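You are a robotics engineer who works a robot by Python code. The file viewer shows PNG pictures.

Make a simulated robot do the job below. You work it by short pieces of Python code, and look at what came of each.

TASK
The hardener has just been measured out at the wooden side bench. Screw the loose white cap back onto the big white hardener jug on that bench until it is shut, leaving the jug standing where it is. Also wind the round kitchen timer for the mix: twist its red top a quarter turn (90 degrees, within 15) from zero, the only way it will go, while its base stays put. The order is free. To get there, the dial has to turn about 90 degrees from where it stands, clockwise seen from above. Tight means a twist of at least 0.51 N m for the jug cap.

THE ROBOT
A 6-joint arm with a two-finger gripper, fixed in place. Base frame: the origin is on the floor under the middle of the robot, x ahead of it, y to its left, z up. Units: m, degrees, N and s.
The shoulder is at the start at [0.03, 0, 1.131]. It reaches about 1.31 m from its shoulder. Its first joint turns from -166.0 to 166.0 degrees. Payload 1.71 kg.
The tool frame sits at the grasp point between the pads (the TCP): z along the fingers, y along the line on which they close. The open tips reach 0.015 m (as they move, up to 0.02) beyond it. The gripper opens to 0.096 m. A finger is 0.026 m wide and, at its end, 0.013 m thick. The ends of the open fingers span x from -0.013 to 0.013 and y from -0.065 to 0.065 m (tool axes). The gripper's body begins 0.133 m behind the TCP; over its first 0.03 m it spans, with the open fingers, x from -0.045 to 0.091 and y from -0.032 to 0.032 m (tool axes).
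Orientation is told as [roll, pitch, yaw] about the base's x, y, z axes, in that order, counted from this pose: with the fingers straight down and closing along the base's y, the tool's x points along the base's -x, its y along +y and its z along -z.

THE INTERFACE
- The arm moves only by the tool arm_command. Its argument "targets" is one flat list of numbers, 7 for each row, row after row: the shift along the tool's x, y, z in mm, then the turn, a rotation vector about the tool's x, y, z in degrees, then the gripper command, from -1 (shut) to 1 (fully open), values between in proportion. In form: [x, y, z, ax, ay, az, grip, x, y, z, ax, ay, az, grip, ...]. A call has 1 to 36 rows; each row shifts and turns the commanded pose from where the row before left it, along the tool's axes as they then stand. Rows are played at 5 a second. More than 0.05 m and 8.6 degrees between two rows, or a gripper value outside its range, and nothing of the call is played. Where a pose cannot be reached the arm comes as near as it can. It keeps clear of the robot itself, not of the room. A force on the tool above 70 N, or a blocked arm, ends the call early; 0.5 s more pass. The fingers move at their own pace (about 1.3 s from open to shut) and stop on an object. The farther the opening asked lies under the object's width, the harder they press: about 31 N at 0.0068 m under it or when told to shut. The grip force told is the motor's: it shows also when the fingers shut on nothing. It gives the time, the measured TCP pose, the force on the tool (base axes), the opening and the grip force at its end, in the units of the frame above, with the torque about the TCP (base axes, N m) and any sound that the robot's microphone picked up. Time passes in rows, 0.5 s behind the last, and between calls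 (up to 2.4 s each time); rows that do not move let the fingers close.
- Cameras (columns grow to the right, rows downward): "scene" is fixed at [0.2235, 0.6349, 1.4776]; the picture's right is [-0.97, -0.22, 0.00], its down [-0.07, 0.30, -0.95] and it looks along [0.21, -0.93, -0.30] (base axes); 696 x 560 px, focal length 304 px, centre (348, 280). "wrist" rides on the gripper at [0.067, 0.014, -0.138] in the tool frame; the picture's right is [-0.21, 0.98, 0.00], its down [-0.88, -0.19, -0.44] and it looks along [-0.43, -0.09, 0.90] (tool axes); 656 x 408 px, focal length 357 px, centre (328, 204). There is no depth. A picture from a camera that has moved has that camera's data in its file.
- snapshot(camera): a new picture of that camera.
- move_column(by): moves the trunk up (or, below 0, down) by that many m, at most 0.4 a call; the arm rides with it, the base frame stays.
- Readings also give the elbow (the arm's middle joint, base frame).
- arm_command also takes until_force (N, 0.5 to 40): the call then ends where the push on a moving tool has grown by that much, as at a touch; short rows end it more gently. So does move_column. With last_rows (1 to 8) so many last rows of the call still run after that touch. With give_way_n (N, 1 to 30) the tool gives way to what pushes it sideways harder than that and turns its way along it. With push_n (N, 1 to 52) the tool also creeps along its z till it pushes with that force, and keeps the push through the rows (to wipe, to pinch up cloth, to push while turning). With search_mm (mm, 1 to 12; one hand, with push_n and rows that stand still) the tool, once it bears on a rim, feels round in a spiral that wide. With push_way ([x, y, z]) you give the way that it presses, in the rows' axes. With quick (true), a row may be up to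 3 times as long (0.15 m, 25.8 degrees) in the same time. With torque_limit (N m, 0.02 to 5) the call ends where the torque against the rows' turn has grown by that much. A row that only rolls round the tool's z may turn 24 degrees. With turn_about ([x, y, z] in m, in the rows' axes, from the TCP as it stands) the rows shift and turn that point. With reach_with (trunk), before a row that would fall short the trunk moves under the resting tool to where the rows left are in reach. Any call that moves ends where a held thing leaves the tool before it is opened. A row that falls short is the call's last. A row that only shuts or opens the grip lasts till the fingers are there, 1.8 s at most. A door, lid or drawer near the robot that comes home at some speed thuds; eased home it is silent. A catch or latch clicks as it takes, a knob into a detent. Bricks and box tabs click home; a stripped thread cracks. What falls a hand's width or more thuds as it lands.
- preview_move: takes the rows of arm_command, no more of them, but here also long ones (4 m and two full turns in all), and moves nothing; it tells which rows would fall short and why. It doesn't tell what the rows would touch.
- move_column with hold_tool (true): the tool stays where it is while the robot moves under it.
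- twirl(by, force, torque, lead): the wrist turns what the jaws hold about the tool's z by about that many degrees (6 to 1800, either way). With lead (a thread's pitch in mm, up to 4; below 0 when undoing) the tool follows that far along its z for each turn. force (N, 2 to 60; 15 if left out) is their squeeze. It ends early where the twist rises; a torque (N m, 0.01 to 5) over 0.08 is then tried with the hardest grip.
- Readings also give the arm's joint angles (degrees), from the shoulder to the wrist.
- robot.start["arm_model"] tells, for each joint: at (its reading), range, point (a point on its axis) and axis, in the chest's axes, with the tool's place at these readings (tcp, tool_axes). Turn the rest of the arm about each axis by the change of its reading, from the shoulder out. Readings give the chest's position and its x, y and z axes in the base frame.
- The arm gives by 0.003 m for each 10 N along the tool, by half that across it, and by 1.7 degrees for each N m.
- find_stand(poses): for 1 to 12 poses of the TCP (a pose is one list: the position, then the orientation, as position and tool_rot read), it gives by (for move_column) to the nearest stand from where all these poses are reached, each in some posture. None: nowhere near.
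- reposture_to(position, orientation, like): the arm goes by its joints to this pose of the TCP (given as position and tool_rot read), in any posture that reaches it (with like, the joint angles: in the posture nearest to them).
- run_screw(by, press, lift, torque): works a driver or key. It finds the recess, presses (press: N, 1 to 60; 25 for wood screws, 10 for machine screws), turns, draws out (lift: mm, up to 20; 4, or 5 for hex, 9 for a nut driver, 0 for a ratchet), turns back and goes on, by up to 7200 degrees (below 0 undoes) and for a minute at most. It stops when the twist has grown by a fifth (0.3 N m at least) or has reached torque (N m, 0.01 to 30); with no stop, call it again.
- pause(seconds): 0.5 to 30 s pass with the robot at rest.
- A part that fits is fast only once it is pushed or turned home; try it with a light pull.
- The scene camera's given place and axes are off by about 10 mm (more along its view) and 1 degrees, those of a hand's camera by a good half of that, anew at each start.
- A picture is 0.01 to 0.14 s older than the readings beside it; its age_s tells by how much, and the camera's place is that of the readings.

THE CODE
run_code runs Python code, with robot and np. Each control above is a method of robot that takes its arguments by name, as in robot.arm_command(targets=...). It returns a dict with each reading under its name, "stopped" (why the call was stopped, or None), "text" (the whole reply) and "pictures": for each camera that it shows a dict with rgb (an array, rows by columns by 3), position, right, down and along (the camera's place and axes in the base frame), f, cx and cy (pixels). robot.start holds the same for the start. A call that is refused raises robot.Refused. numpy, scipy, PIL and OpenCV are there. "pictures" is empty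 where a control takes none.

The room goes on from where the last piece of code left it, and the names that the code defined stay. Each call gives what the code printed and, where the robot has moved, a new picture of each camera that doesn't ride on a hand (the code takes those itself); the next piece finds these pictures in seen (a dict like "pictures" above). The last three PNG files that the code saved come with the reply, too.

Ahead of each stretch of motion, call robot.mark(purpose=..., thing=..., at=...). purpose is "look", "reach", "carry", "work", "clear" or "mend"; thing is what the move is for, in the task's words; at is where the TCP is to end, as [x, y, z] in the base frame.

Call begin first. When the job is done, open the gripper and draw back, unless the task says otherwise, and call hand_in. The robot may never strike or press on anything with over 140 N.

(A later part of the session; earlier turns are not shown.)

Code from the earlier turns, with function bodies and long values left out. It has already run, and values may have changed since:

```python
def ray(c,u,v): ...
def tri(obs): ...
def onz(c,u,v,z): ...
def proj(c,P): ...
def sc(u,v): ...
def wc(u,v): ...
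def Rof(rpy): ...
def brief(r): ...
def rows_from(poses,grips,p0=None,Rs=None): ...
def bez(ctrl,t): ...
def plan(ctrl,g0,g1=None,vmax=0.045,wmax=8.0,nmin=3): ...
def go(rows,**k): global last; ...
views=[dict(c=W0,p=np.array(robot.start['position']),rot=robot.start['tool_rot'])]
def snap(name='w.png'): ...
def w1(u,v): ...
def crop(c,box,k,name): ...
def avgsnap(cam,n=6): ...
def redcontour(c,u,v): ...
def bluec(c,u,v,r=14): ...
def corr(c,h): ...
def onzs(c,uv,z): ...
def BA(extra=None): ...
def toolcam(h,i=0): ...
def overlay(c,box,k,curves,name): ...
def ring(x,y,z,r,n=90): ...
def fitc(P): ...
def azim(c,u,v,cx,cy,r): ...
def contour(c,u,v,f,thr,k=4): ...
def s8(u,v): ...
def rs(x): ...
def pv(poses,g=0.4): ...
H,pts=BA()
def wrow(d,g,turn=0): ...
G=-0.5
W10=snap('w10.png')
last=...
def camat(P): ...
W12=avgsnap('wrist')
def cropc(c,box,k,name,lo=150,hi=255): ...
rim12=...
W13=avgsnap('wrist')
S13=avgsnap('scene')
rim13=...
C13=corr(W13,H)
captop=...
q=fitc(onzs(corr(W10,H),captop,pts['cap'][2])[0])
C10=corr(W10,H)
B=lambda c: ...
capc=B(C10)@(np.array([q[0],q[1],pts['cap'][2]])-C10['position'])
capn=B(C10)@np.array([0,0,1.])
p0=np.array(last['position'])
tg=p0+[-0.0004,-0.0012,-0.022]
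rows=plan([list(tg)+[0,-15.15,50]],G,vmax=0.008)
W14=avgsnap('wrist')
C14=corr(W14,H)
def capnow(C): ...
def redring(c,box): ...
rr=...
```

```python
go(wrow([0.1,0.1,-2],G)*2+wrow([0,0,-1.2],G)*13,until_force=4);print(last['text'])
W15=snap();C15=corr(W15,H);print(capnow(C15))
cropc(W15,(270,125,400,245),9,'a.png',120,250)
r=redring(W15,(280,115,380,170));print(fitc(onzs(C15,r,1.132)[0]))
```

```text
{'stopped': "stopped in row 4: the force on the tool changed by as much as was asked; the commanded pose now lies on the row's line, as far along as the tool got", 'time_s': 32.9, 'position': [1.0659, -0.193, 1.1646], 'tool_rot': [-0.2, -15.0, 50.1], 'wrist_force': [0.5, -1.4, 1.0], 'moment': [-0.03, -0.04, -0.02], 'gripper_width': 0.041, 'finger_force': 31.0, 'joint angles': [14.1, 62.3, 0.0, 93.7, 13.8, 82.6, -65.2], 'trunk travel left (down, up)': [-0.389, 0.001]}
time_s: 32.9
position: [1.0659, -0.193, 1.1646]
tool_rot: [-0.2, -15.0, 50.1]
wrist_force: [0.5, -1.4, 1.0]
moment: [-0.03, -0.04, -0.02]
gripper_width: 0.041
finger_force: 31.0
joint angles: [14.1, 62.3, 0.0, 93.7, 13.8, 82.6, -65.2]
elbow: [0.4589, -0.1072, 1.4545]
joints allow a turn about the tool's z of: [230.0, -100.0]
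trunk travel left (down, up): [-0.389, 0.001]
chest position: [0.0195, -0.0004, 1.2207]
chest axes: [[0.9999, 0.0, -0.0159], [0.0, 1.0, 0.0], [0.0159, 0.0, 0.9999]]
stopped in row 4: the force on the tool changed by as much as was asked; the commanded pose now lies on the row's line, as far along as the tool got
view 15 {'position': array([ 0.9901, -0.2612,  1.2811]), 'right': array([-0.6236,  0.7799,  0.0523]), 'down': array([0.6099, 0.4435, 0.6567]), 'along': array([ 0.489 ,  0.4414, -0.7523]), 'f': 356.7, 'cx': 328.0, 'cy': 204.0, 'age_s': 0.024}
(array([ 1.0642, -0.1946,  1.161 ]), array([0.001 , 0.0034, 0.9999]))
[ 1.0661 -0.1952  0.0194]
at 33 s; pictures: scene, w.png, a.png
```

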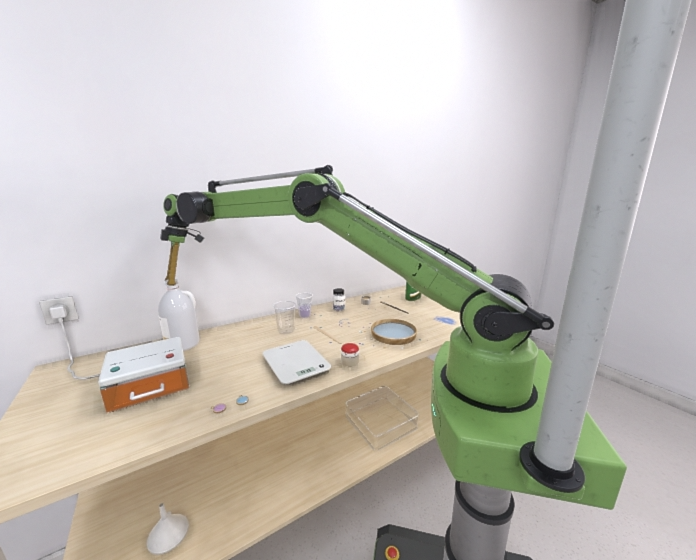

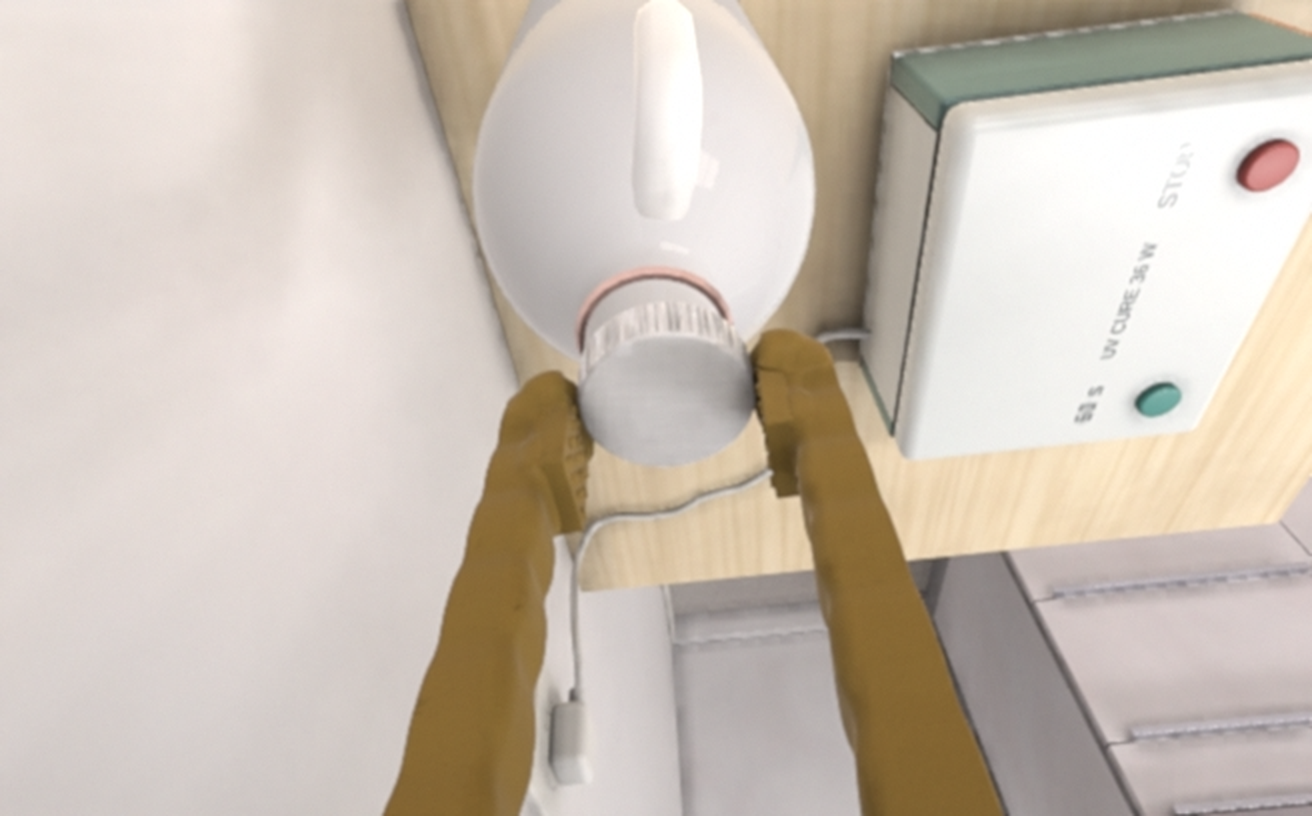

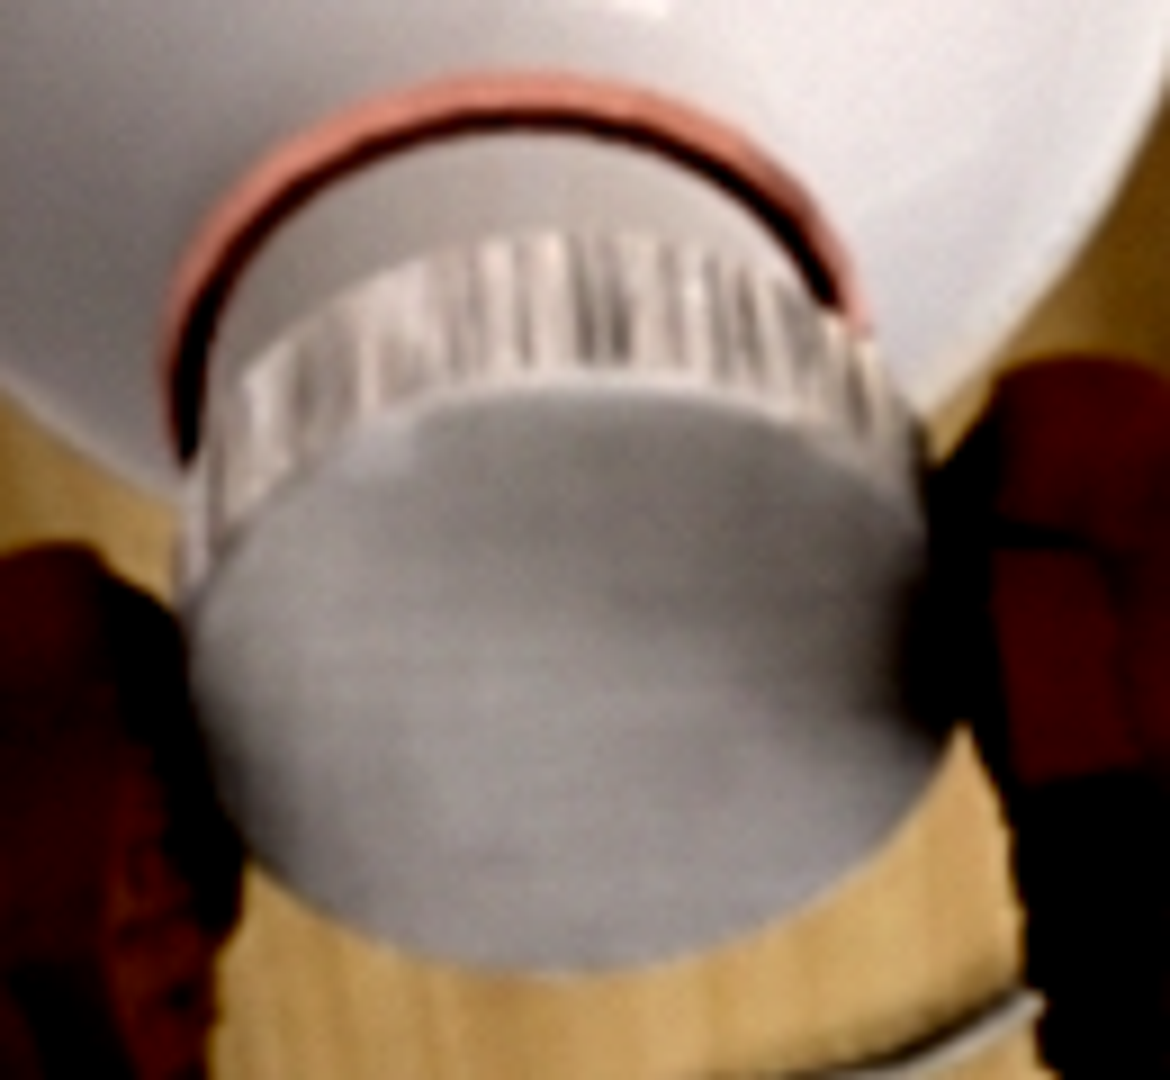

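```python
go(wrow([1.5,-1.3,0.4],G)+wrow([0,0,-0.5],G)+wrow([0,0,-1.0],G)*12,until_force=5);print(last['text'])
def check(name='a.png',z=1.133):
    W=snap();C=corr(W,H);print('cap',capnow(C))
    cropc(W,(270,125,400,245),9,name,120,250)
    r=redring(W,(280,115,380,170))
    if len(r)>20: print('ring',len(r),fitc(onzs(C,r,z)[0]))
    return W
W16=check()
```

```text
{'stopped': "stopped in row 5: the force on the tool changed by as much as was asked; the commanded pose now lies on the row's line, as far along as the tool got", 'time_s': 34.3, 'position': [1.066, -0.1955, 1.164], 'tool_rot': [0.6, -15.0, 49.3], 'wrist_force': [1.1, -1.5, 0.1], 'moment': [0.01, 0.01, 0.0], 'gripper_width': 0.041, 'finger_force': 30.7, 'joint angles': [14.2, 62.7, 0.0, 93.4, 14.0, 83.0, -64.7], 'trunk travel left (down, up)': [-0.389, 0.001]}
time_s: 34.3
position: [1.066, -0.1955, 1.164]
tool_rot: [0.6, -15.0, 49.3]
wrist_force: [1.1, -1.5, 0.1]
moment: [0.01, 0.01, 0.0]
gripper_width: 0.041
finger_force: 30.7
joint angles: [14.2, 62.7, 0.0, 93.4, 14.0, 83.0, -64.7]
elbow: [0.4596, -0.1099, 1.4515]
joints allow a turn about the tool's z of: [230.0, -100.0]
trunk travel left (down, up): [-0.389, 0.001]
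chest position: [0.0197, -0.0005, 1.2206]
chest axes: [[0.9999, 0.0, -0.0161], [0.0, 1.0, 0.0001], [0.0161, -0.0001, 0.9999]]
stopped in row 5: the force on the tool changed by as much as was asked; the commanded pose now lies on the row's line, as far along as the tool got
view 16 {'position': array([ 0.9907, -0.2624,  1.2786]), 'right': array([-0.6157,  0.7853,  0.064 ]), 'down': array([0.619 , 0.4319, 0.6559]), 'along': array([ 0.4875,  0.4435, -0.7522]), 'f': 356.7, 'cx': 328.0, 'cy': 204.0, 'age_s': 0.048}
cap (array([ 1.0645, -0.1955,  1.1585]), array([ 0.0085, -0.0055,  1.    ]))
ring 392 [ 1.0652 -0.1956  0.019 ]
at 34 s; pictures: scene, w.png, a.png
```

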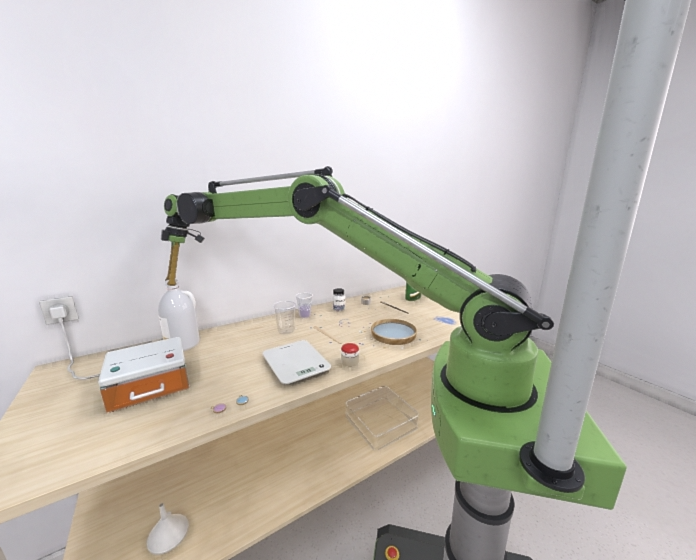

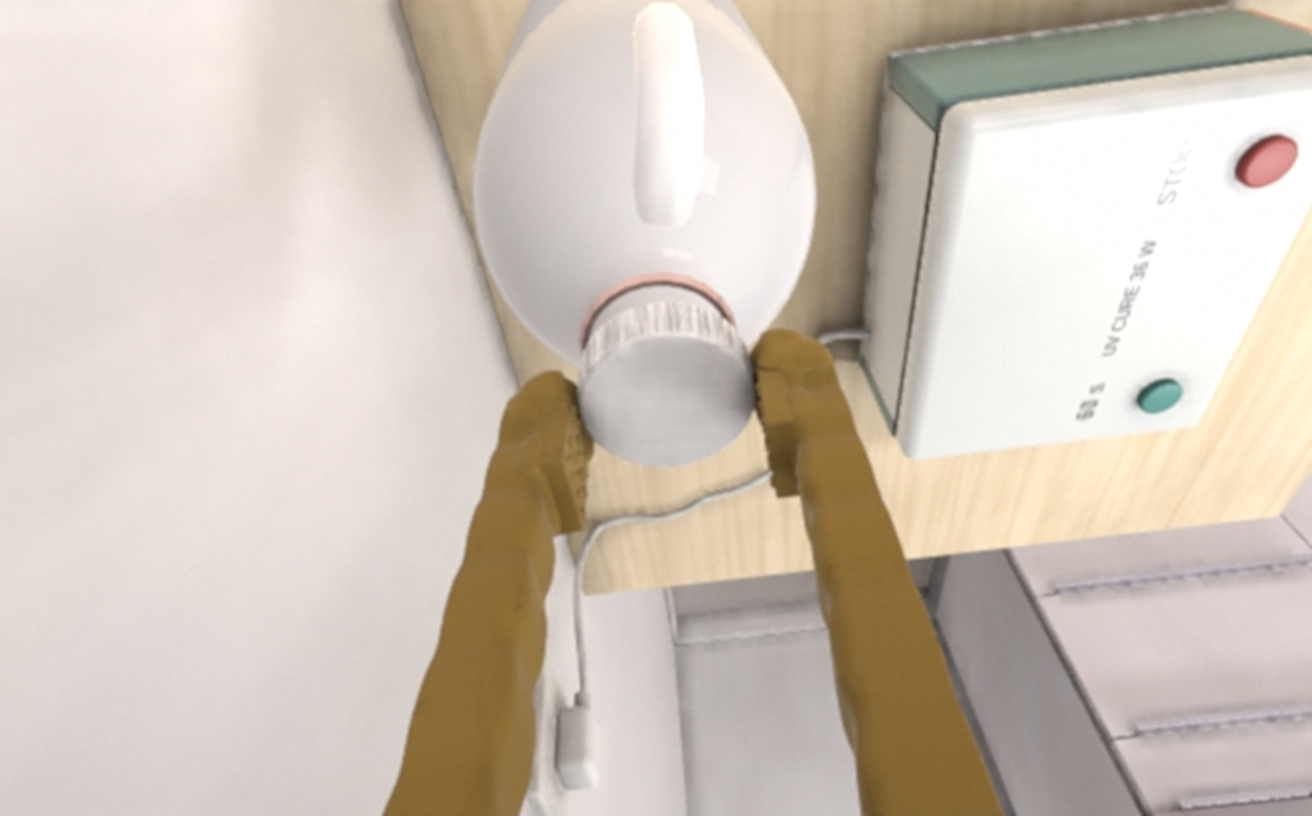

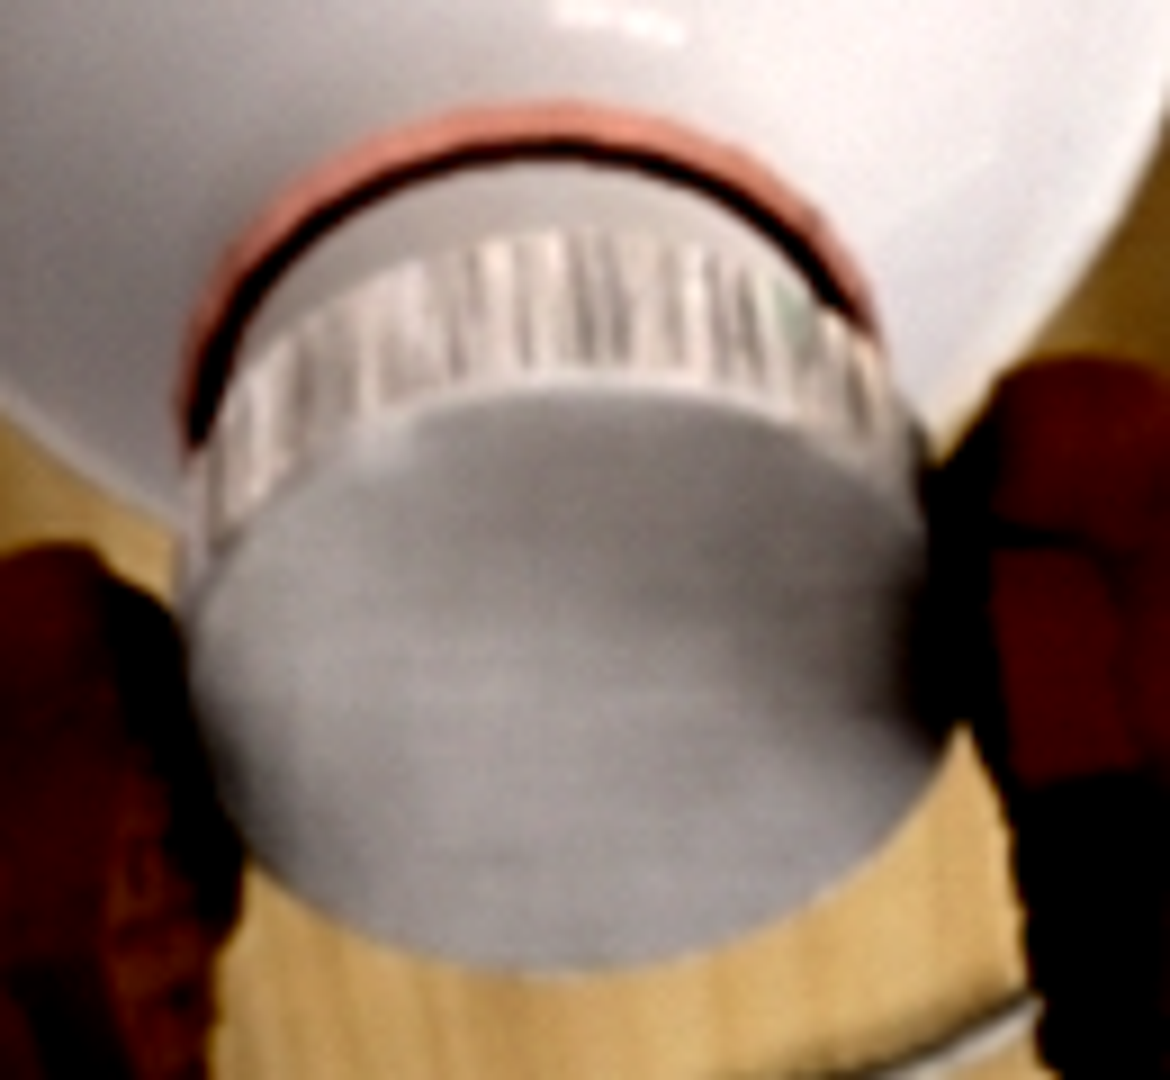

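```python
def pway(): return [float(x) for x in Rof(last['tool_rot']).T@np.array([0,0,-1.])]
robot.mark(purpose='work',thing='white cap on the hardener jug',at=[1.0665,-0.1955,1.157])
p0=np.array(last['position'])
rows=rows_from([list(p0+[0.0005,-0.0003,-0.0005])+[0,-15.15,49.3]],[G])+[0,0,0,0,0,0,G]*4
go(rows,push_n=8,push_way=pway());print(last['text'])
W17=check()
```

```text
{'stopped': None, 'time_s': 35.6, 'position': [1.0663, -0.1964, 1.1584], 'tool_rot': [-0.1, -15.2, 49.6], 'wrist_force': [2.6, -1.3, 9.1], 'moment': [0.02, 0.03, 0.02], 'gripper_width': 0.041, 'finger_force': 30.9, 'joint angles': [14.2, 62.4, 0.0, 94.4, 13.9, 82.4, -64.8], 'trunk travel left (down, up)': [-0.389, 0.001]}
time_s: 35.6
position: [1.0663, -0.1964, 1.1584]
tool_rot: [-0.1, -15.2, 49.6]
wrist_force: [2.6, -1.3, 9.1]
mean force: [1.02, -1.31, 5.4]
moment: [0.02, 0.03, 0.02]
gripper_width: 0.041
finger_force: 30.9
joint angles: [14.2, 62.4, 0.0, 94.4, 13.9, 82.4, -64.8]
elbow: [0.4593, -0.1081, 1.4537]
joints allow a turn about the tool's z of: [230.0, -100.0]
trunk travel left (down, up): [-0.389, 0.001]
chest position: [0.0199, -0.0009, 1.2215]
chest axes: [[0.9999, 0.0, -0.0154], [0.0, 1.0, 0.0], [0.0154, 0.0, 0.9999]]
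view 17 {'position': array([ 0.9899, -0.2619,  1.2739]), 'right': array([-0.6158,  0.7862,  0.0517]), 'down': array([0.6119, 0.4358, 0.6601]), 'along': array([ 0.4963,  0.4382, -0.7495]), 'f': 356.7, 'cx': 328.0, 'cy': 204.0, 'age_s': 0.019}
cap (array([ 1.0651, -0.1958,  1.1542]), array([-0.0028,  0.0011,  1.    ]))
ring 290 [ 1.0656 -0.1953  0.0189]
at 36 s; pictures: scene, w.png, a.png
```

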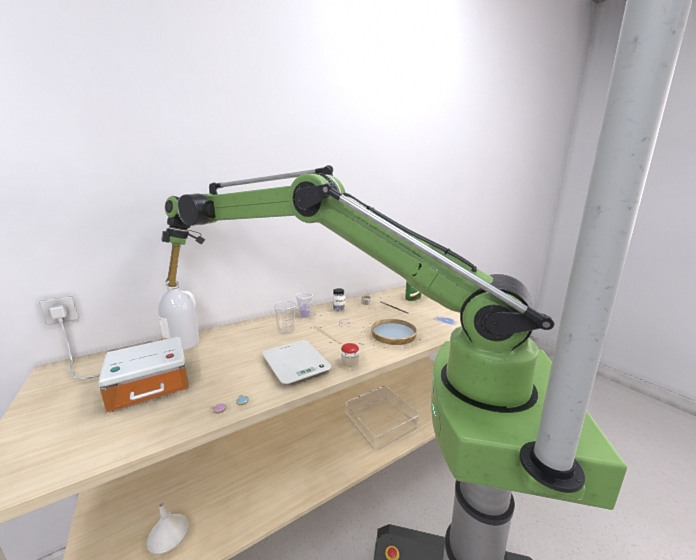

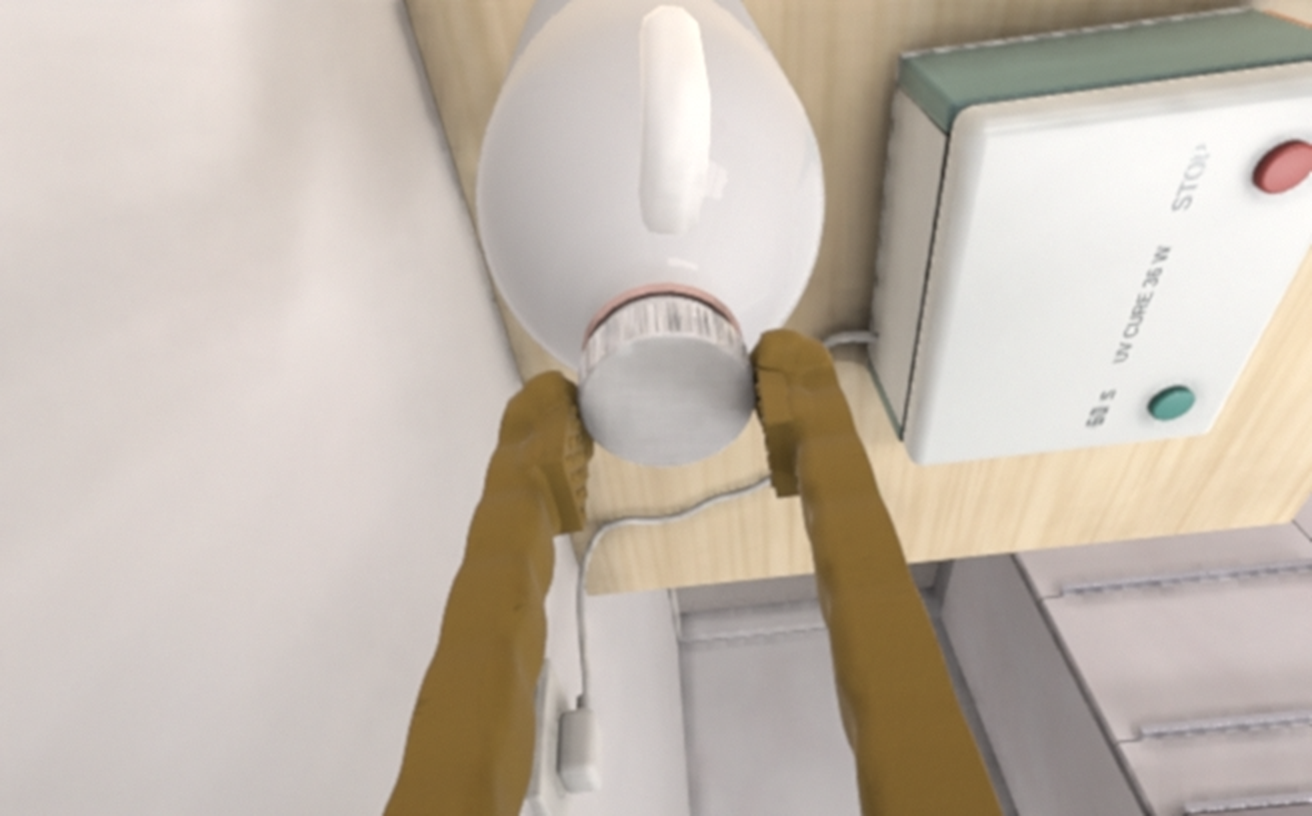

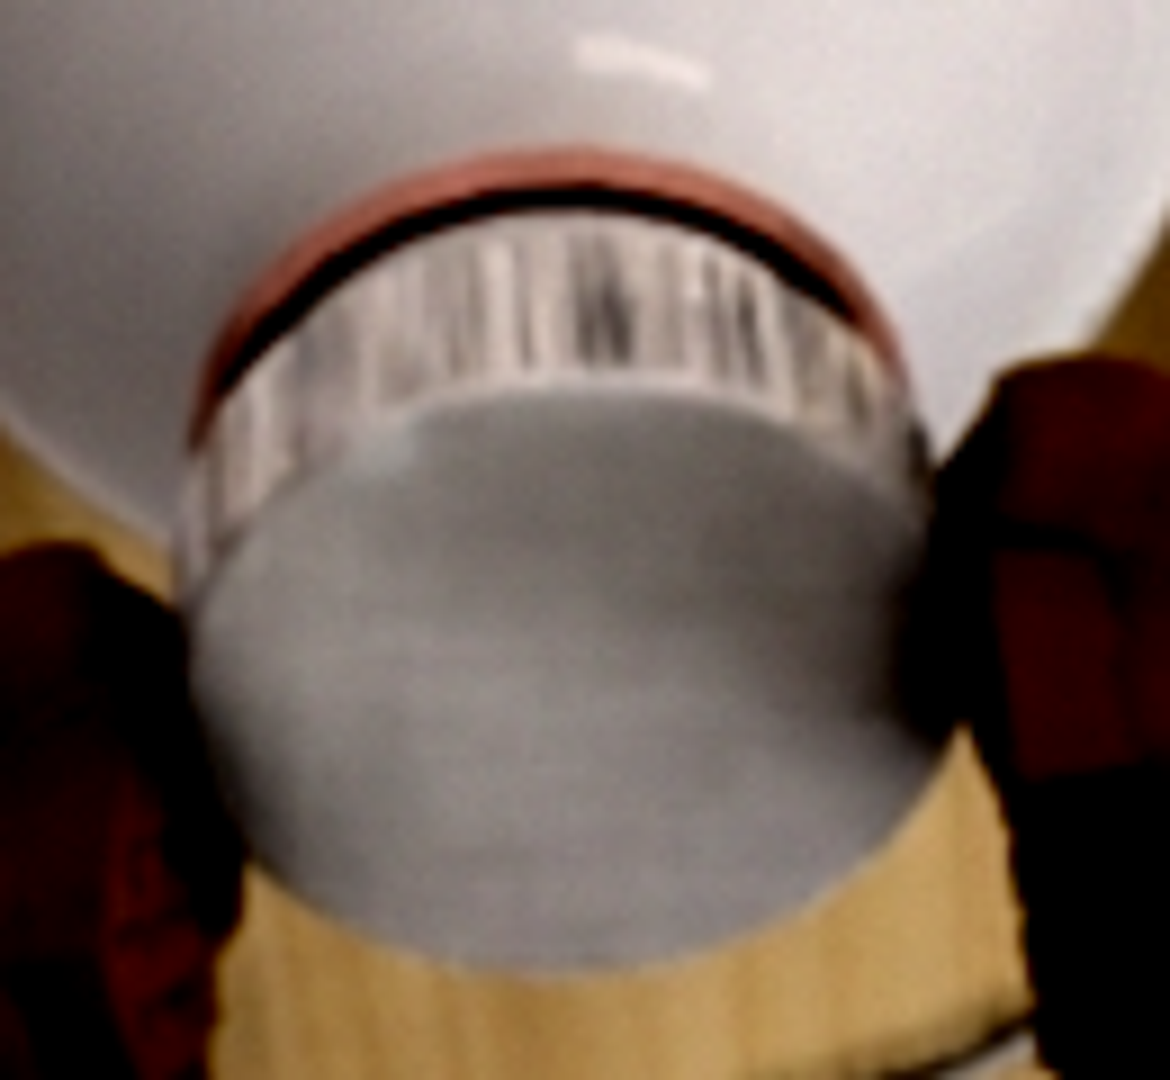

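```python
Ts=[toolcam(H,i) for i in range(len(views))]
cc=np.array([T['position']+B(T).T@capc for T in Ts]);print(cc.mean(0),cc.std(0))
nn=np.array([B(T).T@capn for T in Ts]);print(nn.mean(0),pway())
capT=cc.mean(0);capT[1]*=0.4
def turnrows(angs,g):
    ax=np.array(pway());r=[]
    for a in angs: r+=[0.,0.,0.]+[float(x) for x in ax*a]+[g]
    return r
rows=turnrows([4,6]+[8]*6,G)
t=robot.preview_move(targets=rows)['text'];print(t)
if t.startswith('every'):
    go(rows,push_n=9,push_way=pway(),turn_about=[float(x) for x in capT],torque_limit=0.4);print(last['text'])
    W18=check()
```

```text
[0.0028 0.0007 0.0038] [0.0006 0.0008 0.0007]
[-0.2622 -0.     -0.965 ] [0.2621891786408647, 0.001684270661362286, 0.9650150246685116]
every row is in reach
{'stopped': None, 'time_s': 37.7, 'position': [1.0669, -0.1962, 1.1588], 'tool_rot': [0.0, -15.2, -8.5], 'wrist_force': [-0.5, 1.8, 9.9], 'moment': [-0.02, 0.01, 0.03], 'gripper_width': 0.041, 'finger_force': 30.7, 'joint angles': [11.1, 56.1, 0.0, 100.4, 0.9, 73.9, -2.8], 'trunk travel left (down, up)': [-0.389, 0.001]}
time_s: 37.7
position: [1.0669, -0.1962, 1.1588]
tool_rot: [0.0, -15.2, -8.5]
wrist_force: [-0.5, 1.8, 9.9]
moment: [-0.02, 0.01, 0.03]
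gripper_width: 0.041
finger_force: 30.7
joint angles: [11.1, 56.1, 0.0, 100.4, 0.9, 73.9, -2.8]
elbow: [0.435, -0.0778, 1.501]
joints allow a turn about the tool's z of: [170.0, -170.0]
trunk travel left (down, up): [-0.389, 0.001]
chest position: [0.0197, -0.0008, 1.2214]
chest axes: [[0.9999, 0.0, -0.0153], [0.0, 1.0, -0.0001], [0.0153, 0.0001, 0.9999]]
view 18 {'position': array([ 0.9682, -0.1659,  1.2727]), 'right': array([0.3408, 0.9386, 0.0541]), 'down': array([ 0.6939, -0.2898,  0.6592]), 'along': array([ 0.6344, -0.1872, -0.75  ]), 'f': 356.7, 'cx': 328.0, 'cy': 204.0, 'age_s': 0.026}
cap (array([ 1.0641, -0.1944,  1.153 ]), array([-0.0003,  0.0006,  0.9999]))
ring 393 [ 1.0643 -0.1944  0.0189]
at 38 s; pictures: scene, w.png, a.png
```

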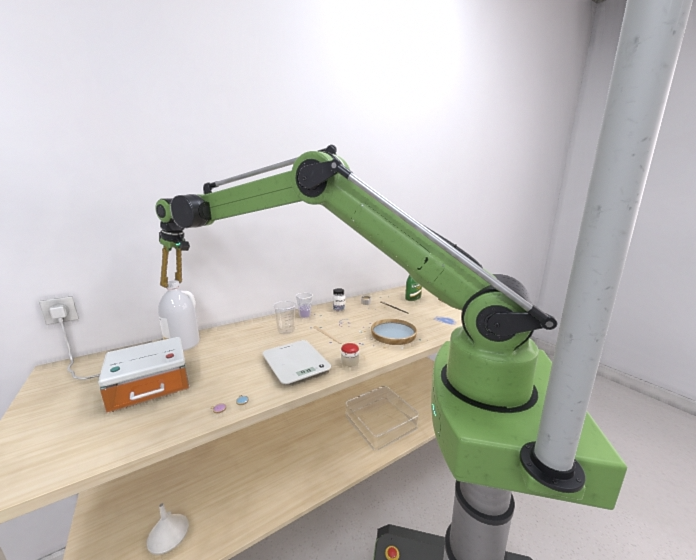

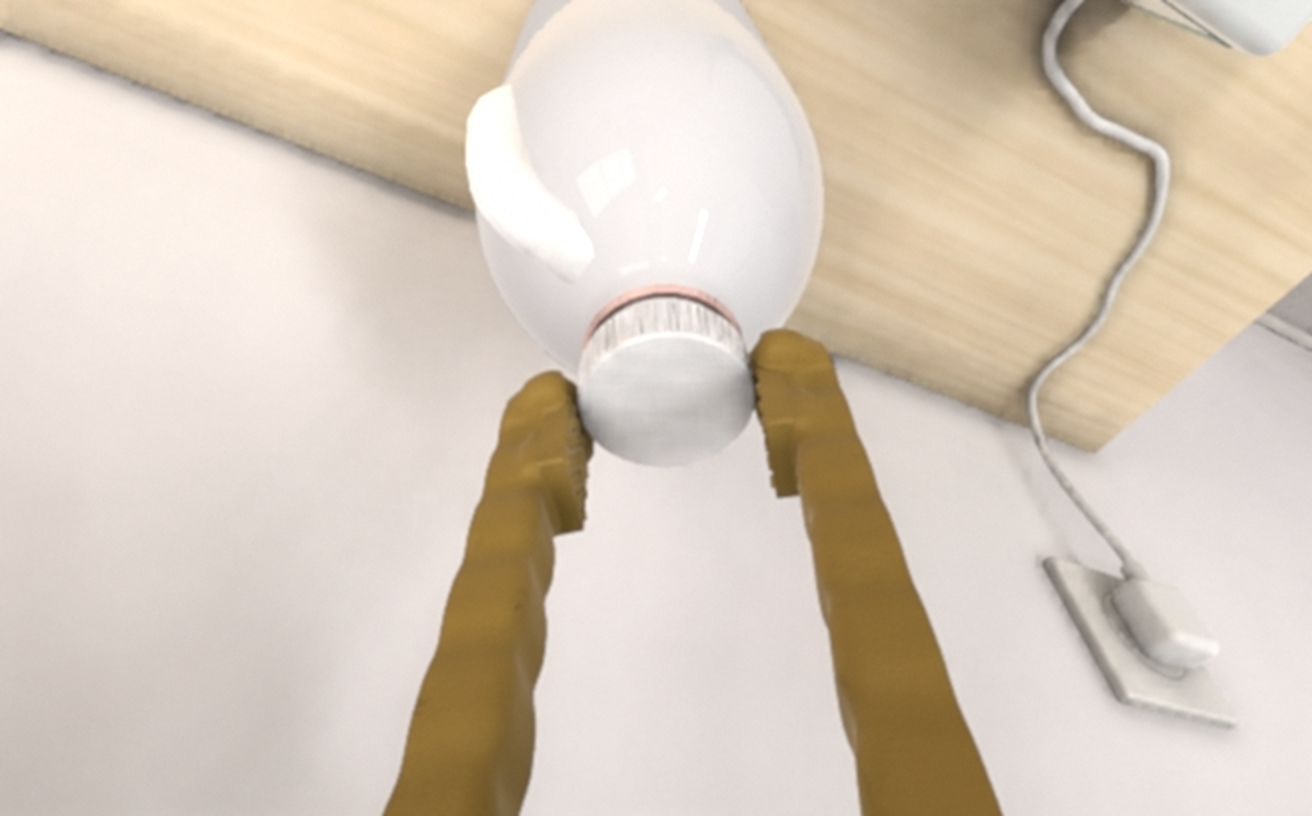

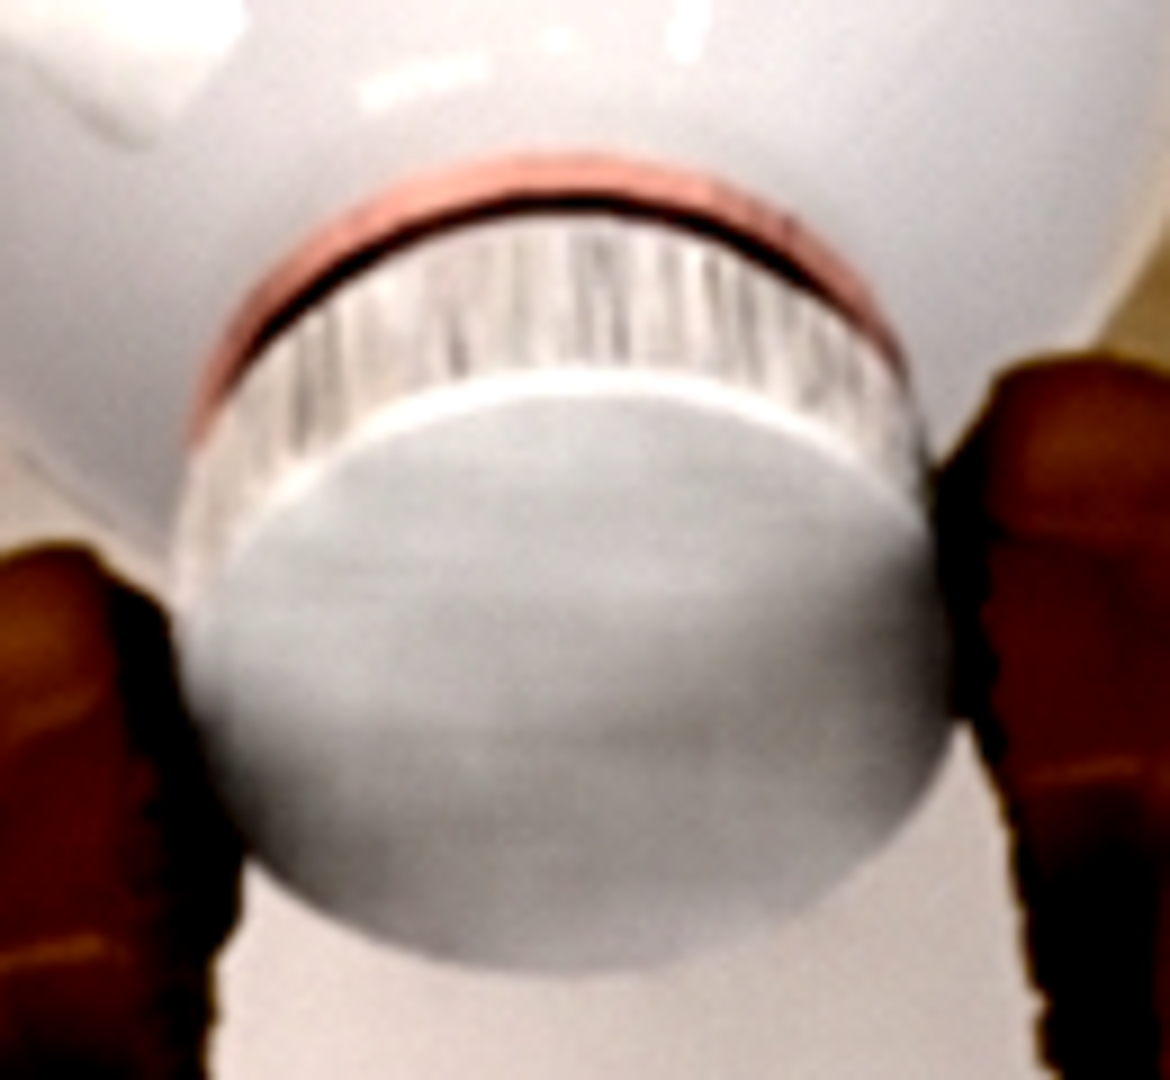

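```python
rows=turnrows([6]+[8]*7+[6,4],G)
t=robot.preview_move(targets=rows+turnrows([5],G))['text'];print(t)
if t.startswith('every'):
    go(rows,push_n=9,push_way=pway(),turn_about=[float(x) for x in capT],torque_limit=0.4);print(last['text'])
    W19=check()
```

```text
every row is in reach
{'stopped': None, 'time_s': 40.2, 'position': [1.0647, -0.196, 1.1578], 'tool_rot': [0.1, -15.1, -80.5], 'wrist_force': [3.5, 2.6, 7.8], 'moment': [0.08, -0.12, 0.01], 'gripper_width': 0.041, 'finger_force': 31.2, 'joint angles': [7.6, 64.5, 0.0, 92.4, -14.3, 84.6, 73.7], 'trunk travel left (down, up)': [-0.389, 0.001]}
time_s: 40.2
position: [1.0647, -0.196, 1.1578]
tool_rot: [0.1, -15.1, -80.5]
wrist_force: [3.5, 2.6, 7.8]
moment: [0.08, -0.12, 0.01]
gripper_width: 0.041
finger_force: 31.2
joint angles: [7.6, 64.5, 0.0, 92.4, -14.3, 84.6, 73.7]
elbow: [0.4752, -0.0587, 1.4357]
joints allow a turn about the tool's z of: [90.0, -240.0]
trunk travel left (down, up): [-0.389, 0.001]
chest position: [0.0201, -0.0007, 1.2214]
chest axes: [[0.9999, 0.0, -0.0156], [0.0, 1.0, -0.0002], [0.0156, 0.0002, 0.9999]]
view 19 {'position': array([ 1.0626, -0.094 ,  1.2725]), 'right': array([ 0.9979, -0.0337,  0.0561]), 'down': array([-0.0623, -0.7518,  0.6565]), 'along': array([ 0.02  , -0.6585, -0.7523]), 'f': 356.7, 'cx': 328.0, 'cy': 204.0, 'age_s': 0.034}
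cap (array([ 1.0654, -0.1936,  1.1524]), array([-0.0018, -0.003 ,  1.    ]))
ring 316 [ 1.0655 -0.194   0.019 ]
at 40 s; pictures: scene, w.png, a.png
```

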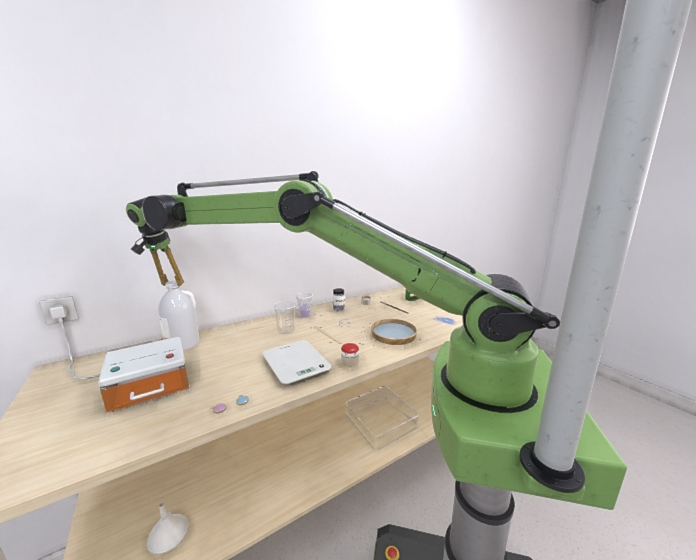

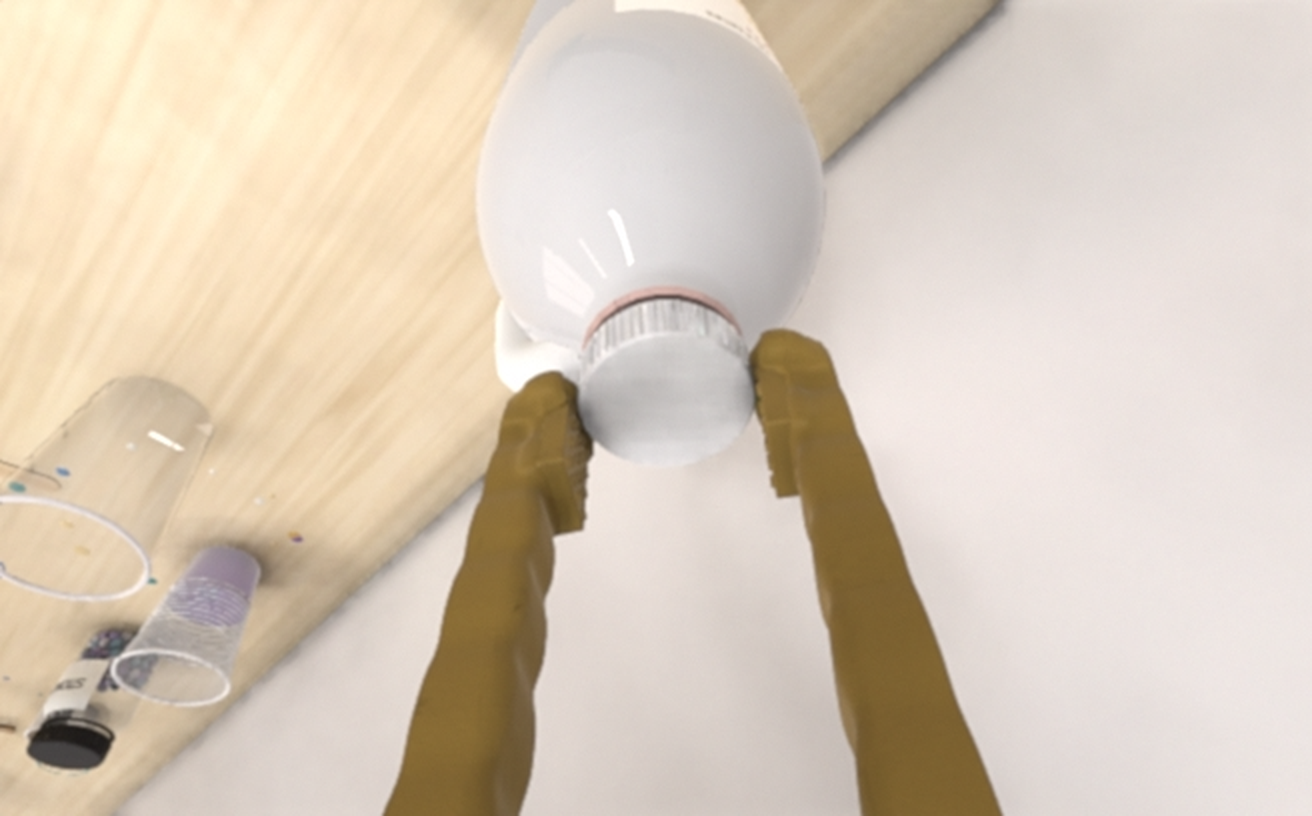

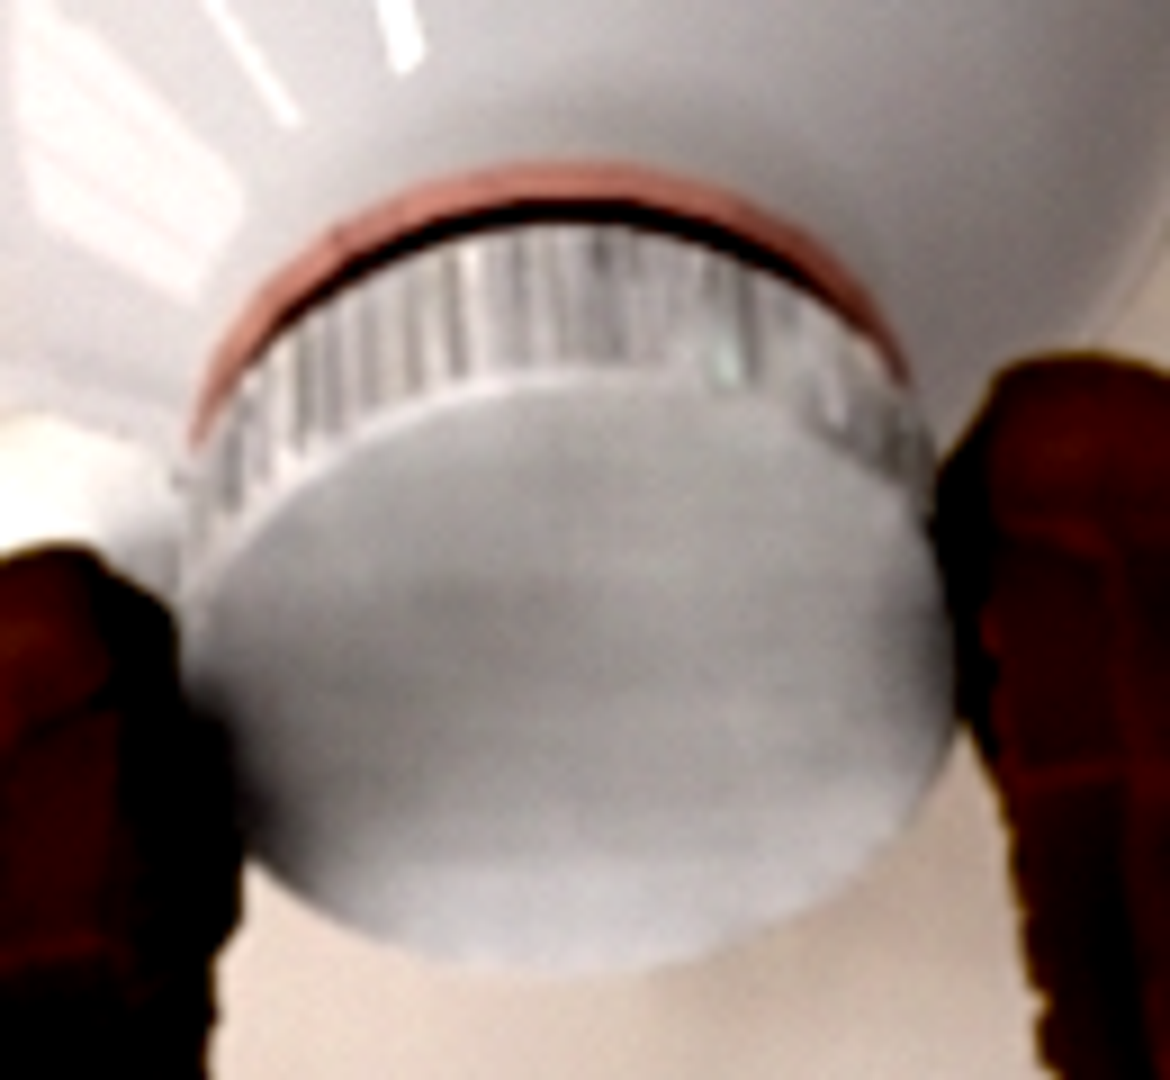

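```python
GO=0.15
def backstroke(total,lift=2.0,dxy=(0,0)):
    n=int(np.ceil((total-8)/8.4));angs=[-4]+[-(total-8)/n]*n+[-4]
    rows=wrow([dxy[0],dxy[1],lift],G)+wrow([0,0,0],GO)+turnrows(angs,GO)
    t=robot.preview_move(targets=rows)['text'];print(t)
    if t.startswith('every'): go(rows,turn_about=[float(x) for x in capT])
backstroke(135,dxy=(0.4,0.3))
W20=check()
```

```text
every row is in reach
{'stopped': None, 'time_s': 45.3, 'position': [1.0652, -0.1952, 1.1565], 'tool_rot': [0.3, -15.1, 54.4], 'wrist_force': [-0.2, 0.3, -0.6], 'moment': [-0.03, -0.01, -0.02], 'gripper_width': 0.0548, 'finger_force': 0.2, 'joint angles': [14.3, 63.9, 0.0, 93.1, 14.4, 84.1, -69.6], 'trunk travel left (down, up)': [-0.389, 0.001]}
view 20 {'position': array([ 0.9967, -0.2687,  1.2732]), 'right': array([-0.6811,  0.7299,  0.0585]), 'down': array([0.5778, 0.4867, 0.6551]), 'along': array([ 0.4497,  0.48  , -0.7532]), 'f': 356.7, 'cx': 328.0, 'cy': 204.0, 'age_s': 0.038}
cap (array([ 1.0648, -0.1963,  1.153 ]), array([0.0062, 0.0002, 0.9999]))
ring 299 [ 1.0657 -0.1955  0.0189]
at 45 s; pictures: scene, w.png, a.png
```

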